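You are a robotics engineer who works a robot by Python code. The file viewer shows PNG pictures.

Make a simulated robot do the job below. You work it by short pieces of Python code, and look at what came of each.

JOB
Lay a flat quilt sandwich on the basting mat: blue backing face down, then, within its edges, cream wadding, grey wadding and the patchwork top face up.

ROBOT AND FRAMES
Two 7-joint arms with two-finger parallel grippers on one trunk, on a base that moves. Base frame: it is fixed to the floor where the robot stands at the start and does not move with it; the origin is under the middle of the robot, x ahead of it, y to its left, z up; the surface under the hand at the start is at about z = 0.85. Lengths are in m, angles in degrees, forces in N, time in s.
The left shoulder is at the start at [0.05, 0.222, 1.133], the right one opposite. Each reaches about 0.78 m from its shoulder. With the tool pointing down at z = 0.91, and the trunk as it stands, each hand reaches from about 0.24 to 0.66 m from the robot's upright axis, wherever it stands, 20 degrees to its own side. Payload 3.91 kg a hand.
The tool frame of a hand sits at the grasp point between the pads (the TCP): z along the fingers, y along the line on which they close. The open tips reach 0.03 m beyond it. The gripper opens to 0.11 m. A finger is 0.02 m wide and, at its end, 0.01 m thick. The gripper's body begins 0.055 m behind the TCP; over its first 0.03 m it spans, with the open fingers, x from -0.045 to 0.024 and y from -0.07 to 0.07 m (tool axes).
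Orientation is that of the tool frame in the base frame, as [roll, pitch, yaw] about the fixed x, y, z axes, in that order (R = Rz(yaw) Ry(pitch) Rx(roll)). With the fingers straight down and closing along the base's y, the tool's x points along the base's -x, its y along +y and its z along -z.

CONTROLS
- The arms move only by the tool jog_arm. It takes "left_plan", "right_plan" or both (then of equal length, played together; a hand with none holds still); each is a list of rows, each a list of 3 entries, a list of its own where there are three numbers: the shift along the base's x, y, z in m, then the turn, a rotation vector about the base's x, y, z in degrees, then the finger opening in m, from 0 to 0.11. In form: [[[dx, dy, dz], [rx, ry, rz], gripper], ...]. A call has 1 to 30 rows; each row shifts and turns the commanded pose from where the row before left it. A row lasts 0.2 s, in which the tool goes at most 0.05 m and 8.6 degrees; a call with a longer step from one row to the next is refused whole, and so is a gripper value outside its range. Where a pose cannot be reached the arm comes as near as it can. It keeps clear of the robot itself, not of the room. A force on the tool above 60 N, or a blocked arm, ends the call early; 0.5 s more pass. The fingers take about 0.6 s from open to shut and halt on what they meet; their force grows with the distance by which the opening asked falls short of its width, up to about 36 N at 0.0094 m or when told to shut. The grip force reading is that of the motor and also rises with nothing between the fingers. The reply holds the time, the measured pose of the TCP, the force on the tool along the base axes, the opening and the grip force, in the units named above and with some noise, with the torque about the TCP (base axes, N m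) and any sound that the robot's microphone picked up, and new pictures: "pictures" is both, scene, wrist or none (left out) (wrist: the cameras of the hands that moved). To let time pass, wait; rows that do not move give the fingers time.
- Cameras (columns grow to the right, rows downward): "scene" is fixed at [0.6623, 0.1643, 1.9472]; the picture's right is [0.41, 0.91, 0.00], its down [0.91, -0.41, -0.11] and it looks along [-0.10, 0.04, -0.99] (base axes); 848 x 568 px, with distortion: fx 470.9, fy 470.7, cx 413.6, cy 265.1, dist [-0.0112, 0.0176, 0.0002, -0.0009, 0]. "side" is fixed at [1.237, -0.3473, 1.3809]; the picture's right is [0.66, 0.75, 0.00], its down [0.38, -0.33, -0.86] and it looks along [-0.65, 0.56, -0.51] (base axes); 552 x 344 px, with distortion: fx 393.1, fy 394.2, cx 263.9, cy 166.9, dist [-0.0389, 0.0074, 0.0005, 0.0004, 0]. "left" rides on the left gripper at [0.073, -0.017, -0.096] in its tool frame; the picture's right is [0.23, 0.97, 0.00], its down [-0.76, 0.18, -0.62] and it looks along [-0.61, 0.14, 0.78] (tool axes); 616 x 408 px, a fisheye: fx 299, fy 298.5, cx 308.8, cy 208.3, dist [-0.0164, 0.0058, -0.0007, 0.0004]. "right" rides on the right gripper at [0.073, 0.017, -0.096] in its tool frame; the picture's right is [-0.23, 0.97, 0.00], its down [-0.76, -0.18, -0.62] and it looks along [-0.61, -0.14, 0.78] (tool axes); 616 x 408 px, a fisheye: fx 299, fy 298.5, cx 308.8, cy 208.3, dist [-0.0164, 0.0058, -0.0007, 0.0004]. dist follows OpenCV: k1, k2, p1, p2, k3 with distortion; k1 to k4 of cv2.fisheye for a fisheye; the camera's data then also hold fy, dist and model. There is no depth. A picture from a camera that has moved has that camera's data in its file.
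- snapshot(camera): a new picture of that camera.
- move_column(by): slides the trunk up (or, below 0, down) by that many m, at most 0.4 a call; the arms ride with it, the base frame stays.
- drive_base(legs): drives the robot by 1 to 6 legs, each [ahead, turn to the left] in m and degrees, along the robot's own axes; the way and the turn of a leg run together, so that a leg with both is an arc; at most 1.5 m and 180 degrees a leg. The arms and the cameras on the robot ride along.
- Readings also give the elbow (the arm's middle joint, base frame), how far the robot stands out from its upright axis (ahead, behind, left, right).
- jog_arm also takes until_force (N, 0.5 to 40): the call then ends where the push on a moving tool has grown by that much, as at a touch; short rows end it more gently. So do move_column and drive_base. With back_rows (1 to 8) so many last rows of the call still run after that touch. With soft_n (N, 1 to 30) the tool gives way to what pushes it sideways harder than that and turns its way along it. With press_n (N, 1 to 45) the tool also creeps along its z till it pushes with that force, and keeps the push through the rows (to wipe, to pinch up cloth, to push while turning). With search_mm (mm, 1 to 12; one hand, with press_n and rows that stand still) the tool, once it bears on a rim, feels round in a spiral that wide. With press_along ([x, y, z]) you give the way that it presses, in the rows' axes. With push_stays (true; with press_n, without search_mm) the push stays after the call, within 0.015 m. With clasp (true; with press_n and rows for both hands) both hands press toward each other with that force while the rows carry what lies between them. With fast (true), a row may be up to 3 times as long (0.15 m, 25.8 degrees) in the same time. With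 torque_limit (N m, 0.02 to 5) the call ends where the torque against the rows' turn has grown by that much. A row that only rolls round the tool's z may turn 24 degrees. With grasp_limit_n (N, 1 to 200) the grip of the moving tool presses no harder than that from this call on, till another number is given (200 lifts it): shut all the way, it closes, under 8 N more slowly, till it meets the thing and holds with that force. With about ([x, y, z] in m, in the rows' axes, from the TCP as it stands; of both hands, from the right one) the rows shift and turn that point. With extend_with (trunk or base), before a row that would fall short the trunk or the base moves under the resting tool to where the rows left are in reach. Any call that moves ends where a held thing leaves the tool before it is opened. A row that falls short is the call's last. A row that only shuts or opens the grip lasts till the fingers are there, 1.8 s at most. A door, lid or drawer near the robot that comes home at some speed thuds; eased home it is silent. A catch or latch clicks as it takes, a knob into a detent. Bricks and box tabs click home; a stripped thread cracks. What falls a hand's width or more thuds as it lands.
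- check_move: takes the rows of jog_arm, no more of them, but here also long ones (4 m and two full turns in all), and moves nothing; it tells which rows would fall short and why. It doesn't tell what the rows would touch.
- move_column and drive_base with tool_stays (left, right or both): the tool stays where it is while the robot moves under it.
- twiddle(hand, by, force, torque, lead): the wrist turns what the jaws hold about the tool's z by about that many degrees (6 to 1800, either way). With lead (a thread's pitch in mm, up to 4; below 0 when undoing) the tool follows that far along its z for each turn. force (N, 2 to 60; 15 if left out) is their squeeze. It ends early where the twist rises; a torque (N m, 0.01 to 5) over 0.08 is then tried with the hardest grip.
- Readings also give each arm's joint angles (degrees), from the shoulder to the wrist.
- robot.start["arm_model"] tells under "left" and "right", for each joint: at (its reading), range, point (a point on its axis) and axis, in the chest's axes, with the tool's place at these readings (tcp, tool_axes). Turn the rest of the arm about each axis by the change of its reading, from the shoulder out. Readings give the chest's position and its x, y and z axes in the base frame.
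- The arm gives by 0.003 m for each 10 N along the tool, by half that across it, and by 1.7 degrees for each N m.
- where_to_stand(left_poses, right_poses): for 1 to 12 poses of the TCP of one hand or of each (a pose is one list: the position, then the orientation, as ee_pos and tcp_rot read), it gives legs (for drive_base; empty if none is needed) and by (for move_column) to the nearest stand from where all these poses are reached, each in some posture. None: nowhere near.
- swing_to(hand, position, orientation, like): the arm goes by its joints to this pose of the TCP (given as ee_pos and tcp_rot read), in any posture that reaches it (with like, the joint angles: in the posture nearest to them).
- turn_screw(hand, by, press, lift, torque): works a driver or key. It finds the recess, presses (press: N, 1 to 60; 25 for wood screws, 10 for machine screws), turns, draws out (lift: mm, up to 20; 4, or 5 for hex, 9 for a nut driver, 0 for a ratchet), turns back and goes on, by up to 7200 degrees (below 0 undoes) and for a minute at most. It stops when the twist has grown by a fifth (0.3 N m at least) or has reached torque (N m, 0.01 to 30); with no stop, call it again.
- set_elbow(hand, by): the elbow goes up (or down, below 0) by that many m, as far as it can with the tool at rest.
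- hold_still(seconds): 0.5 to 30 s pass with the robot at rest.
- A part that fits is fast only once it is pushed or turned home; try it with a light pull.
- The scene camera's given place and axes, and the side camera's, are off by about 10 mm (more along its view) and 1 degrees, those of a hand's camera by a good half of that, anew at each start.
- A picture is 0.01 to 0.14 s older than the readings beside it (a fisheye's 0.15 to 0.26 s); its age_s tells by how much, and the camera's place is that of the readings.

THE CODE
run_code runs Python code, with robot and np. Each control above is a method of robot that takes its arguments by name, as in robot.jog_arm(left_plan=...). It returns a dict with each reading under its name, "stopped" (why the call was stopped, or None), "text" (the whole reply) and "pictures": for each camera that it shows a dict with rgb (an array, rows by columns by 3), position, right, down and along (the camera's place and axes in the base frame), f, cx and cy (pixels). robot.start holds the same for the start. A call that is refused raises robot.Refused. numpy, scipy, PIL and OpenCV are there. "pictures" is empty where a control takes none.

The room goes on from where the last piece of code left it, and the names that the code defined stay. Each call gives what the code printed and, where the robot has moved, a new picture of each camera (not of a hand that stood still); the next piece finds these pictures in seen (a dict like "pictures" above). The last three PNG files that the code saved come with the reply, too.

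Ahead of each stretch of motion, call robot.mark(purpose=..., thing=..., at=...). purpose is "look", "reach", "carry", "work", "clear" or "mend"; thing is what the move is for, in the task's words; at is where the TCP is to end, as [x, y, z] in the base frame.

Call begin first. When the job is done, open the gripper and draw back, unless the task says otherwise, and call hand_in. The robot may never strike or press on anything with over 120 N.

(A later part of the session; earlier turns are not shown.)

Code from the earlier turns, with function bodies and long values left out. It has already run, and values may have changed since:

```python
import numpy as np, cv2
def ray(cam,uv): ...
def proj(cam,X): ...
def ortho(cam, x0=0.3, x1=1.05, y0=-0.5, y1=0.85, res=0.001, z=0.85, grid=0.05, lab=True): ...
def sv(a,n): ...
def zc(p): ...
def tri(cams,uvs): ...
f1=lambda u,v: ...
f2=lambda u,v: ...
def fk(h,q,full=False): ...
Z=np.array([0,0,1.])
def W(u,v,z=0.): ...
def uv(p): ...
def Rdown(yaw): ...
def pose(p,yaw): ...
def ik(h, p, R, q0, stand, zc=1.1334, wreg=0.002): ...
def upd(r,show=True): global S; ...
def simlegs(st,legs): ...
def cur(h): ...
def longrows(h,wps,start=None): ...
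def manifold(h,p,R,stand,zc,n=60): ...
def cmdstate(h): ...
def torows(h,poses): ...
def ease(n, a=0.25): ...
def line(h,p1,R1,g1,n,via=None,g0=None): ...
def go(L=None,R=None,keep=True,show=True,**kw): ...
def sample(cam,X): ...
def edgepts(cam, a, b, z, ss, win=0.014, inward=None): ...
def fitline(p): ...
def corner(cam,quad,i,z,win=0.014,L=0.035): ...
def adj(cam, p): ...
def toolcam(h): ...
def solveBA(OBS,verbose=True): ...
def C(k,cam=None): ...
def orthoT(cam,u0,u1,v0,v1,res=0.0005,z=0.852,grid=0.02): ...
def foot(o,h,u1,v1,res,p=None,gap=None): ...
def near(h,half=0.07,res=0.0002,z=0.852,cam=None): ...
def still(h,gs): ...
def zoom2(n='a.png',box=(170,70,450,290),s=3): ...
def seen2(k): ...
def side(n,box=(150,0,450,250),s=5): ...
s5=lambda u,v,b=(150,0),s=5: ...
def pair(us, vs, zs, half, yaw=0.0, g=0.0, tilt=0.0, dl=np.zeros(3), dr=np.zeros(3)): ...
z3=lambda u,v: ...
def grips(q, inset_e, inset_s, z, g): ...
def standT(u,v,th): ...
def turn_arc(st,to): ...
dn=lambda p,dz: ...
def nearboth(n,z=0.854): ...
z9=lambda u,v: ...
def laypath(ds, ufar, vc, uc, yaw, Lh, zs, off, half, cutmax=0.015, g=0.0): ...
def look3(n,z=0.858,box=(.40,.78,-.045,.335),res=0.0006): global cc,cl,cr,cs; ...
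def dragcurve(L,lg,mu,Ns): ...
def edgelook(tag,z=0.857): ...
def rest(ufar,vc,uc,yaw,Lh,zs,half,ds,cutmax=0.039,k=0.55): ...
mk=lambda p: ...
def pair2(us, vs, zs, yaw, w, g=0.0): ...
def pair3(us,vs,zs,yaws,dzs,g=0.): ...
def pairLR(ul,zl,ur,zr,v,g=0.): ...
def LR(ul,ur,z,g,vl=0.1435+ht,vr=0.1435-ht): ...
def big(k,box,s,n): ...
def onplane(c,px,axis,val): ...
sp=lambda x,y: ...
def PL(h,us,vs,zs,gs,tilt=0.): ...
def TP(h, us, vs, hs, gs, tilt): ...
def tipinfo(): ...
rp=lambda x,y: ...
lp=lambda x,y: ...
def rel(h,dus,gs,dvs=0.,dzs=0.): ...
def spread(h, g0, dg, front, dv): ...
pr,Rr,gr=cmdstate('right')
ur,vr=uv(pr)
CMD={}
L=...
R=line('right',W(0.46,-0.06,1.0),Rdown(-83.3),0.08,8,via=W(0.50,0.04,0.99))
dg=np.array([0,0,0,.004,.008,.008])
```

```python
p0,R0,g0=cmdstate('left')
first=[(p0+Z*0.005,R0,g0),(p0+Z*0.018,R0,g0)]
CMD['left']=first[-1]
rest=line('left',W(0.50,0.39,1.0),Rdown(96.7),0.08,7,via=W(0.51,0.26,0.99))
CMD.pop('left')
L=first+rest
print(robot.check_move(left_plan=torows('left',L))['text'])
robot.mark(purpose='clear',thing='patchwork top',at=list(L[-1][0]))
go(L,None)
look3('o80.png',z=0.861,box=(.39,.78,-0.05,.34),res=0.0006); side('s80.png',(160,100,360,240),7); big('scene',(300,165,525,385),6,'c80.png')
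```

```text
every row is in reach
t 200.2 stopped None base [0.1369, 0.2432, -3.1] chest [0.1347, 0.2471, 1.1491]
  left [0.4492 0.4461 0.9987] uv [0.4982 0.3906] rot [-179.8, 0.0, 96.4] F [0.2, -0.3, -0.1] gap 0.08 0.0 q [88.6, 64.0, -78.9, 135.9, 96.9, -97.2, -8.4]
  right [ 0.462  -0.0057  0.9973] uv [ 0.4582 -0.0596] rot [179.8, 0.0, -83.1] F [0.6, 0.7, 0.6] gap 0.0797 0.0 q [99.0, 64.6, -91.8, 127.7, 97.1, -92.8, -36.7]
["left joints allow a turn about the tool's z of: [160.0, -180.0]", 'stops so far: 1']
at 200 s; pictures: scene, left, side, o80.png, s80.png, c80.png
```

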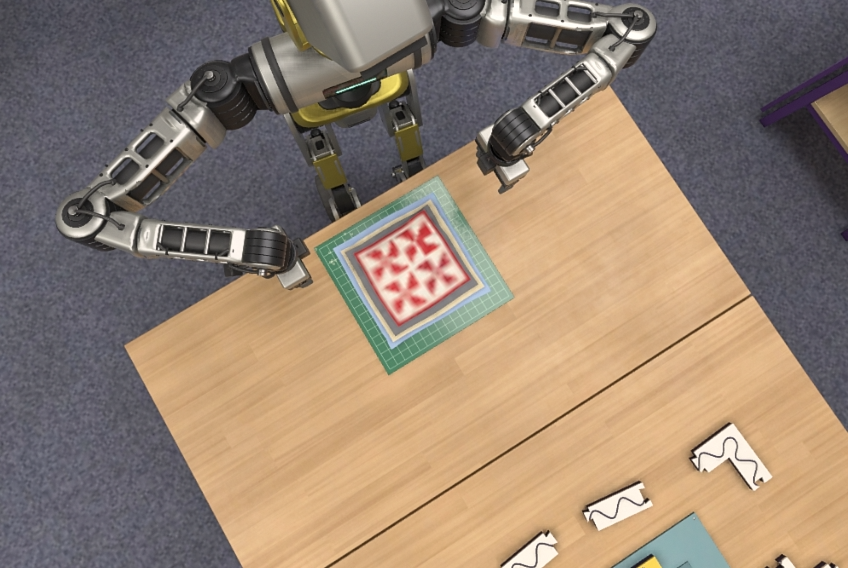

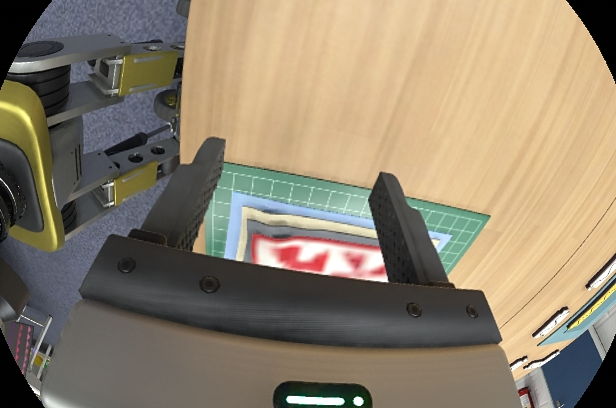

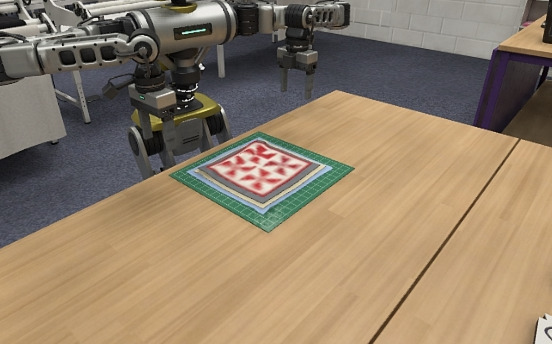

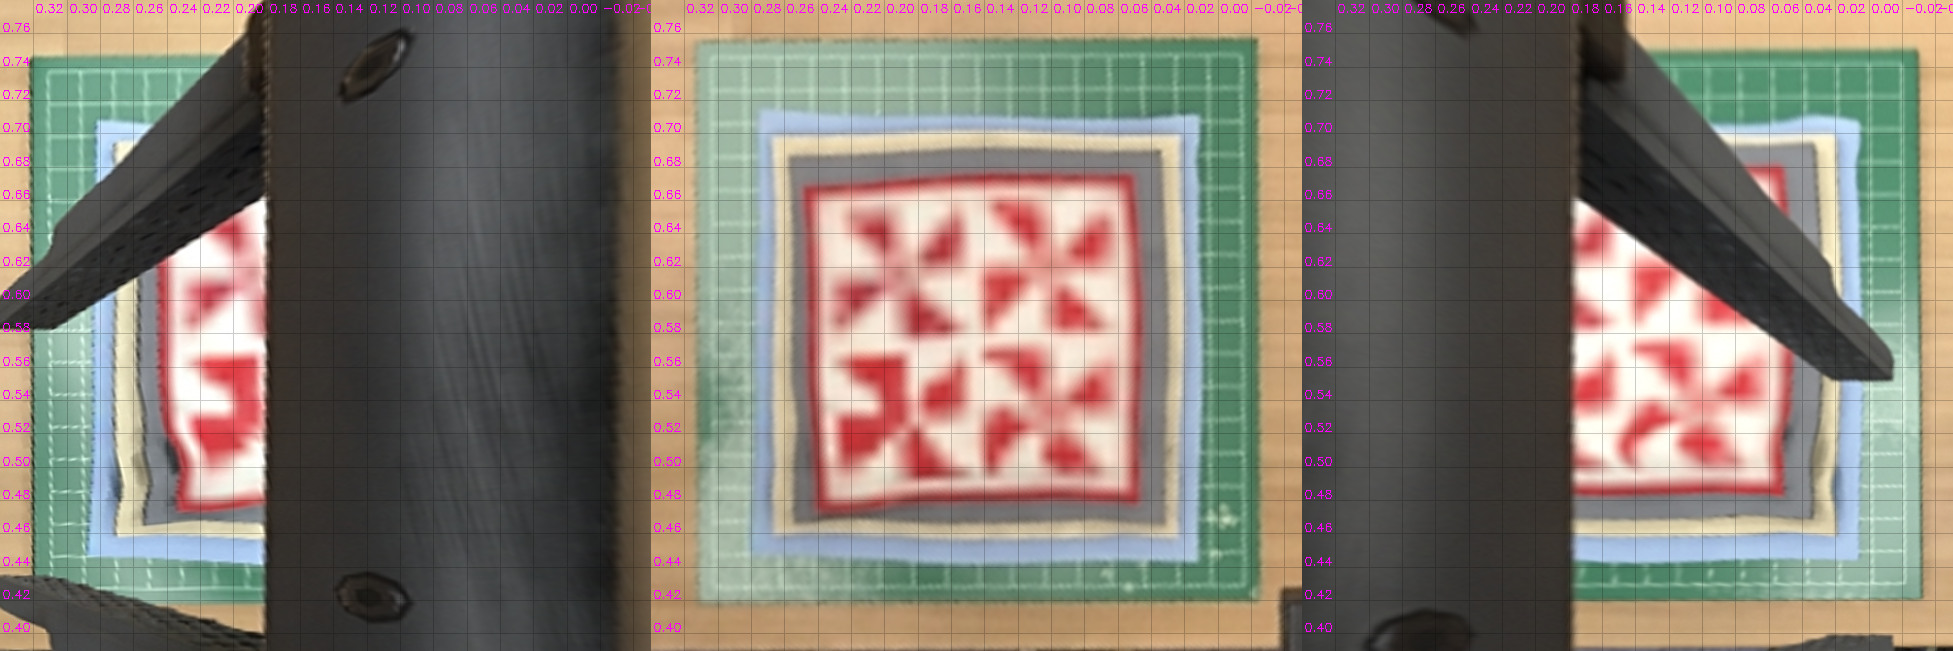

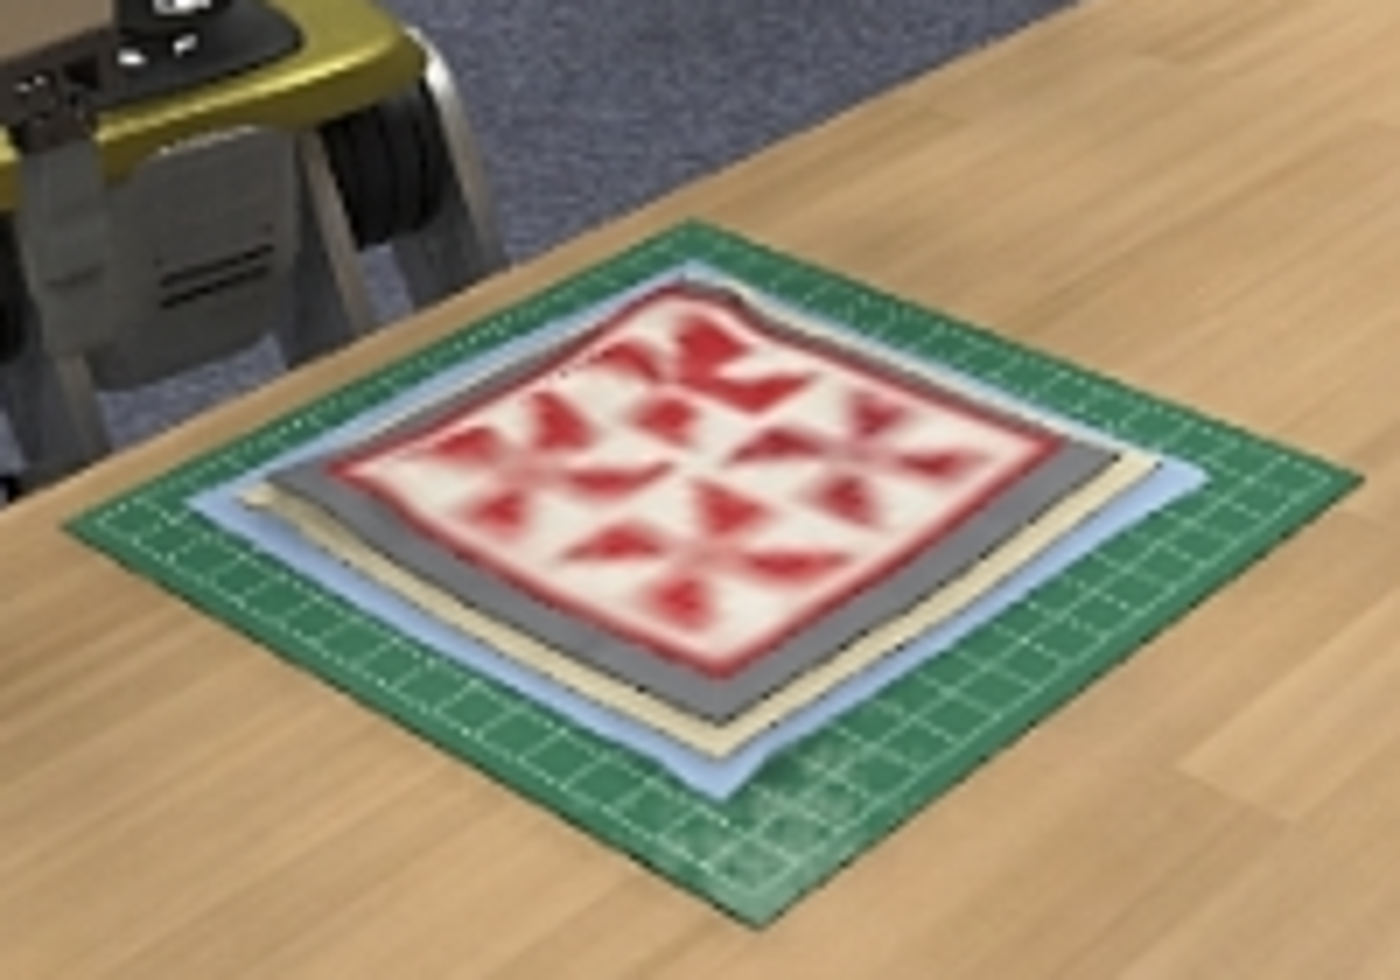

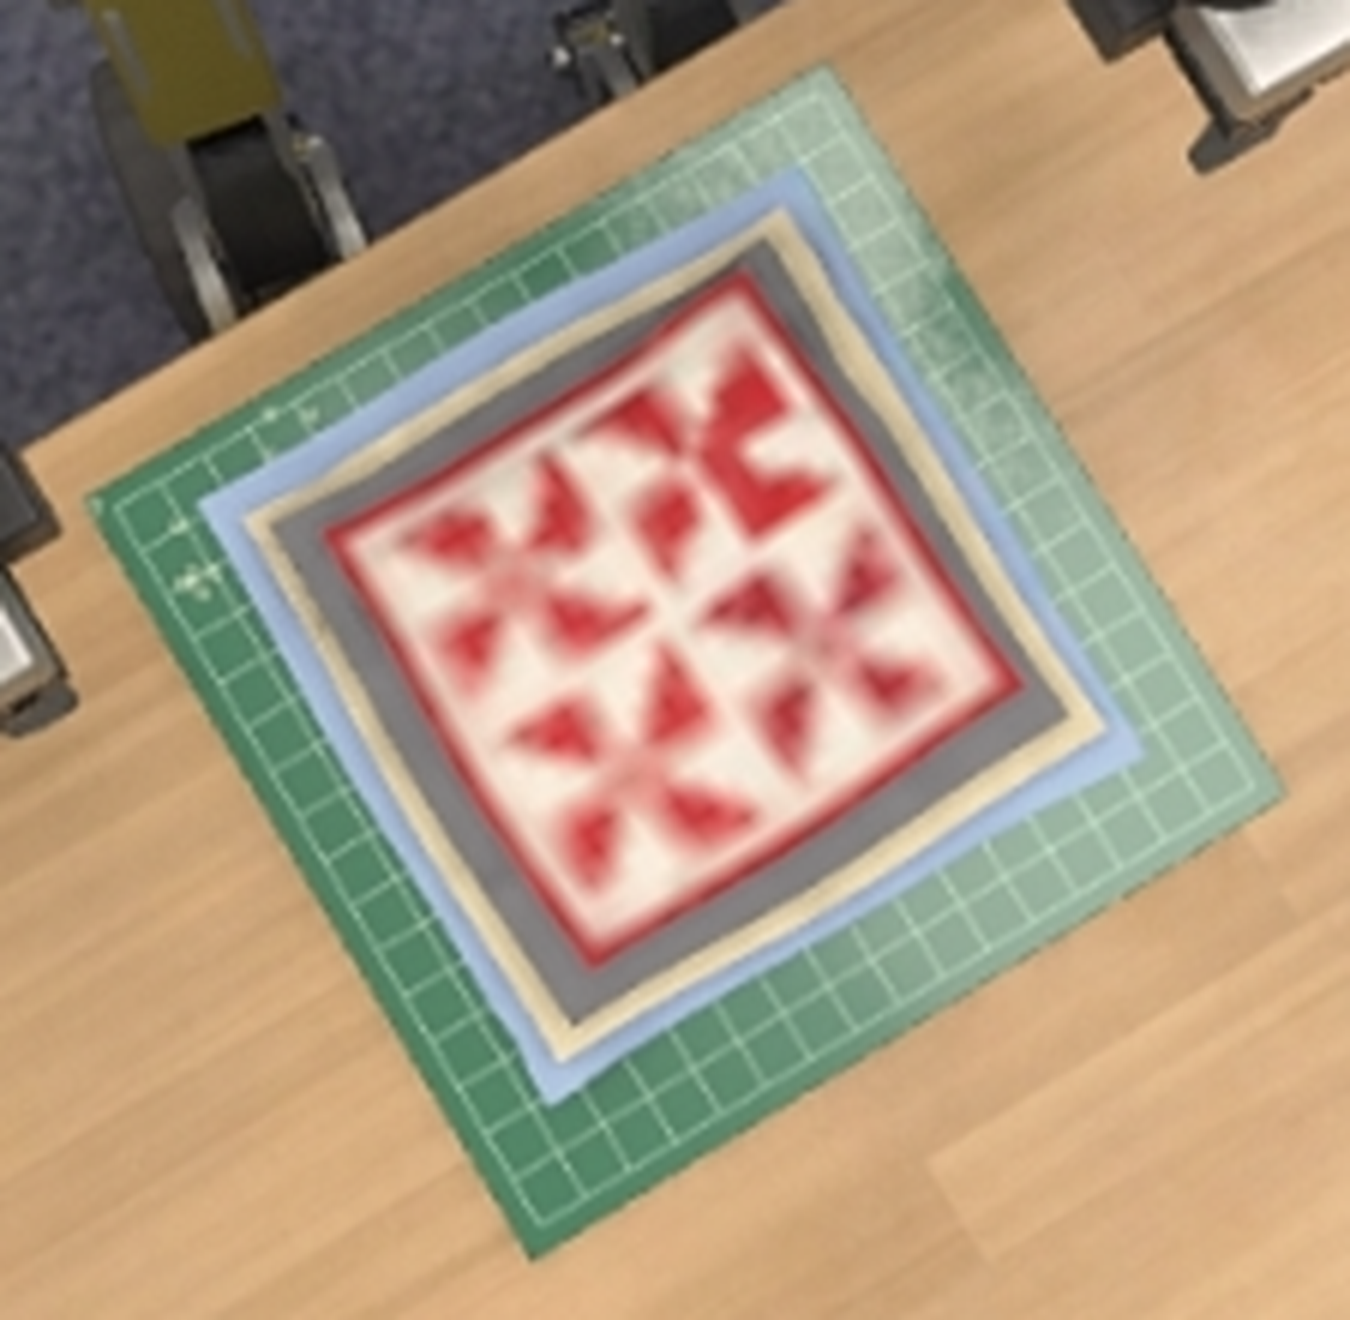

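Request:
hand_in()

```text
Handed in.
```

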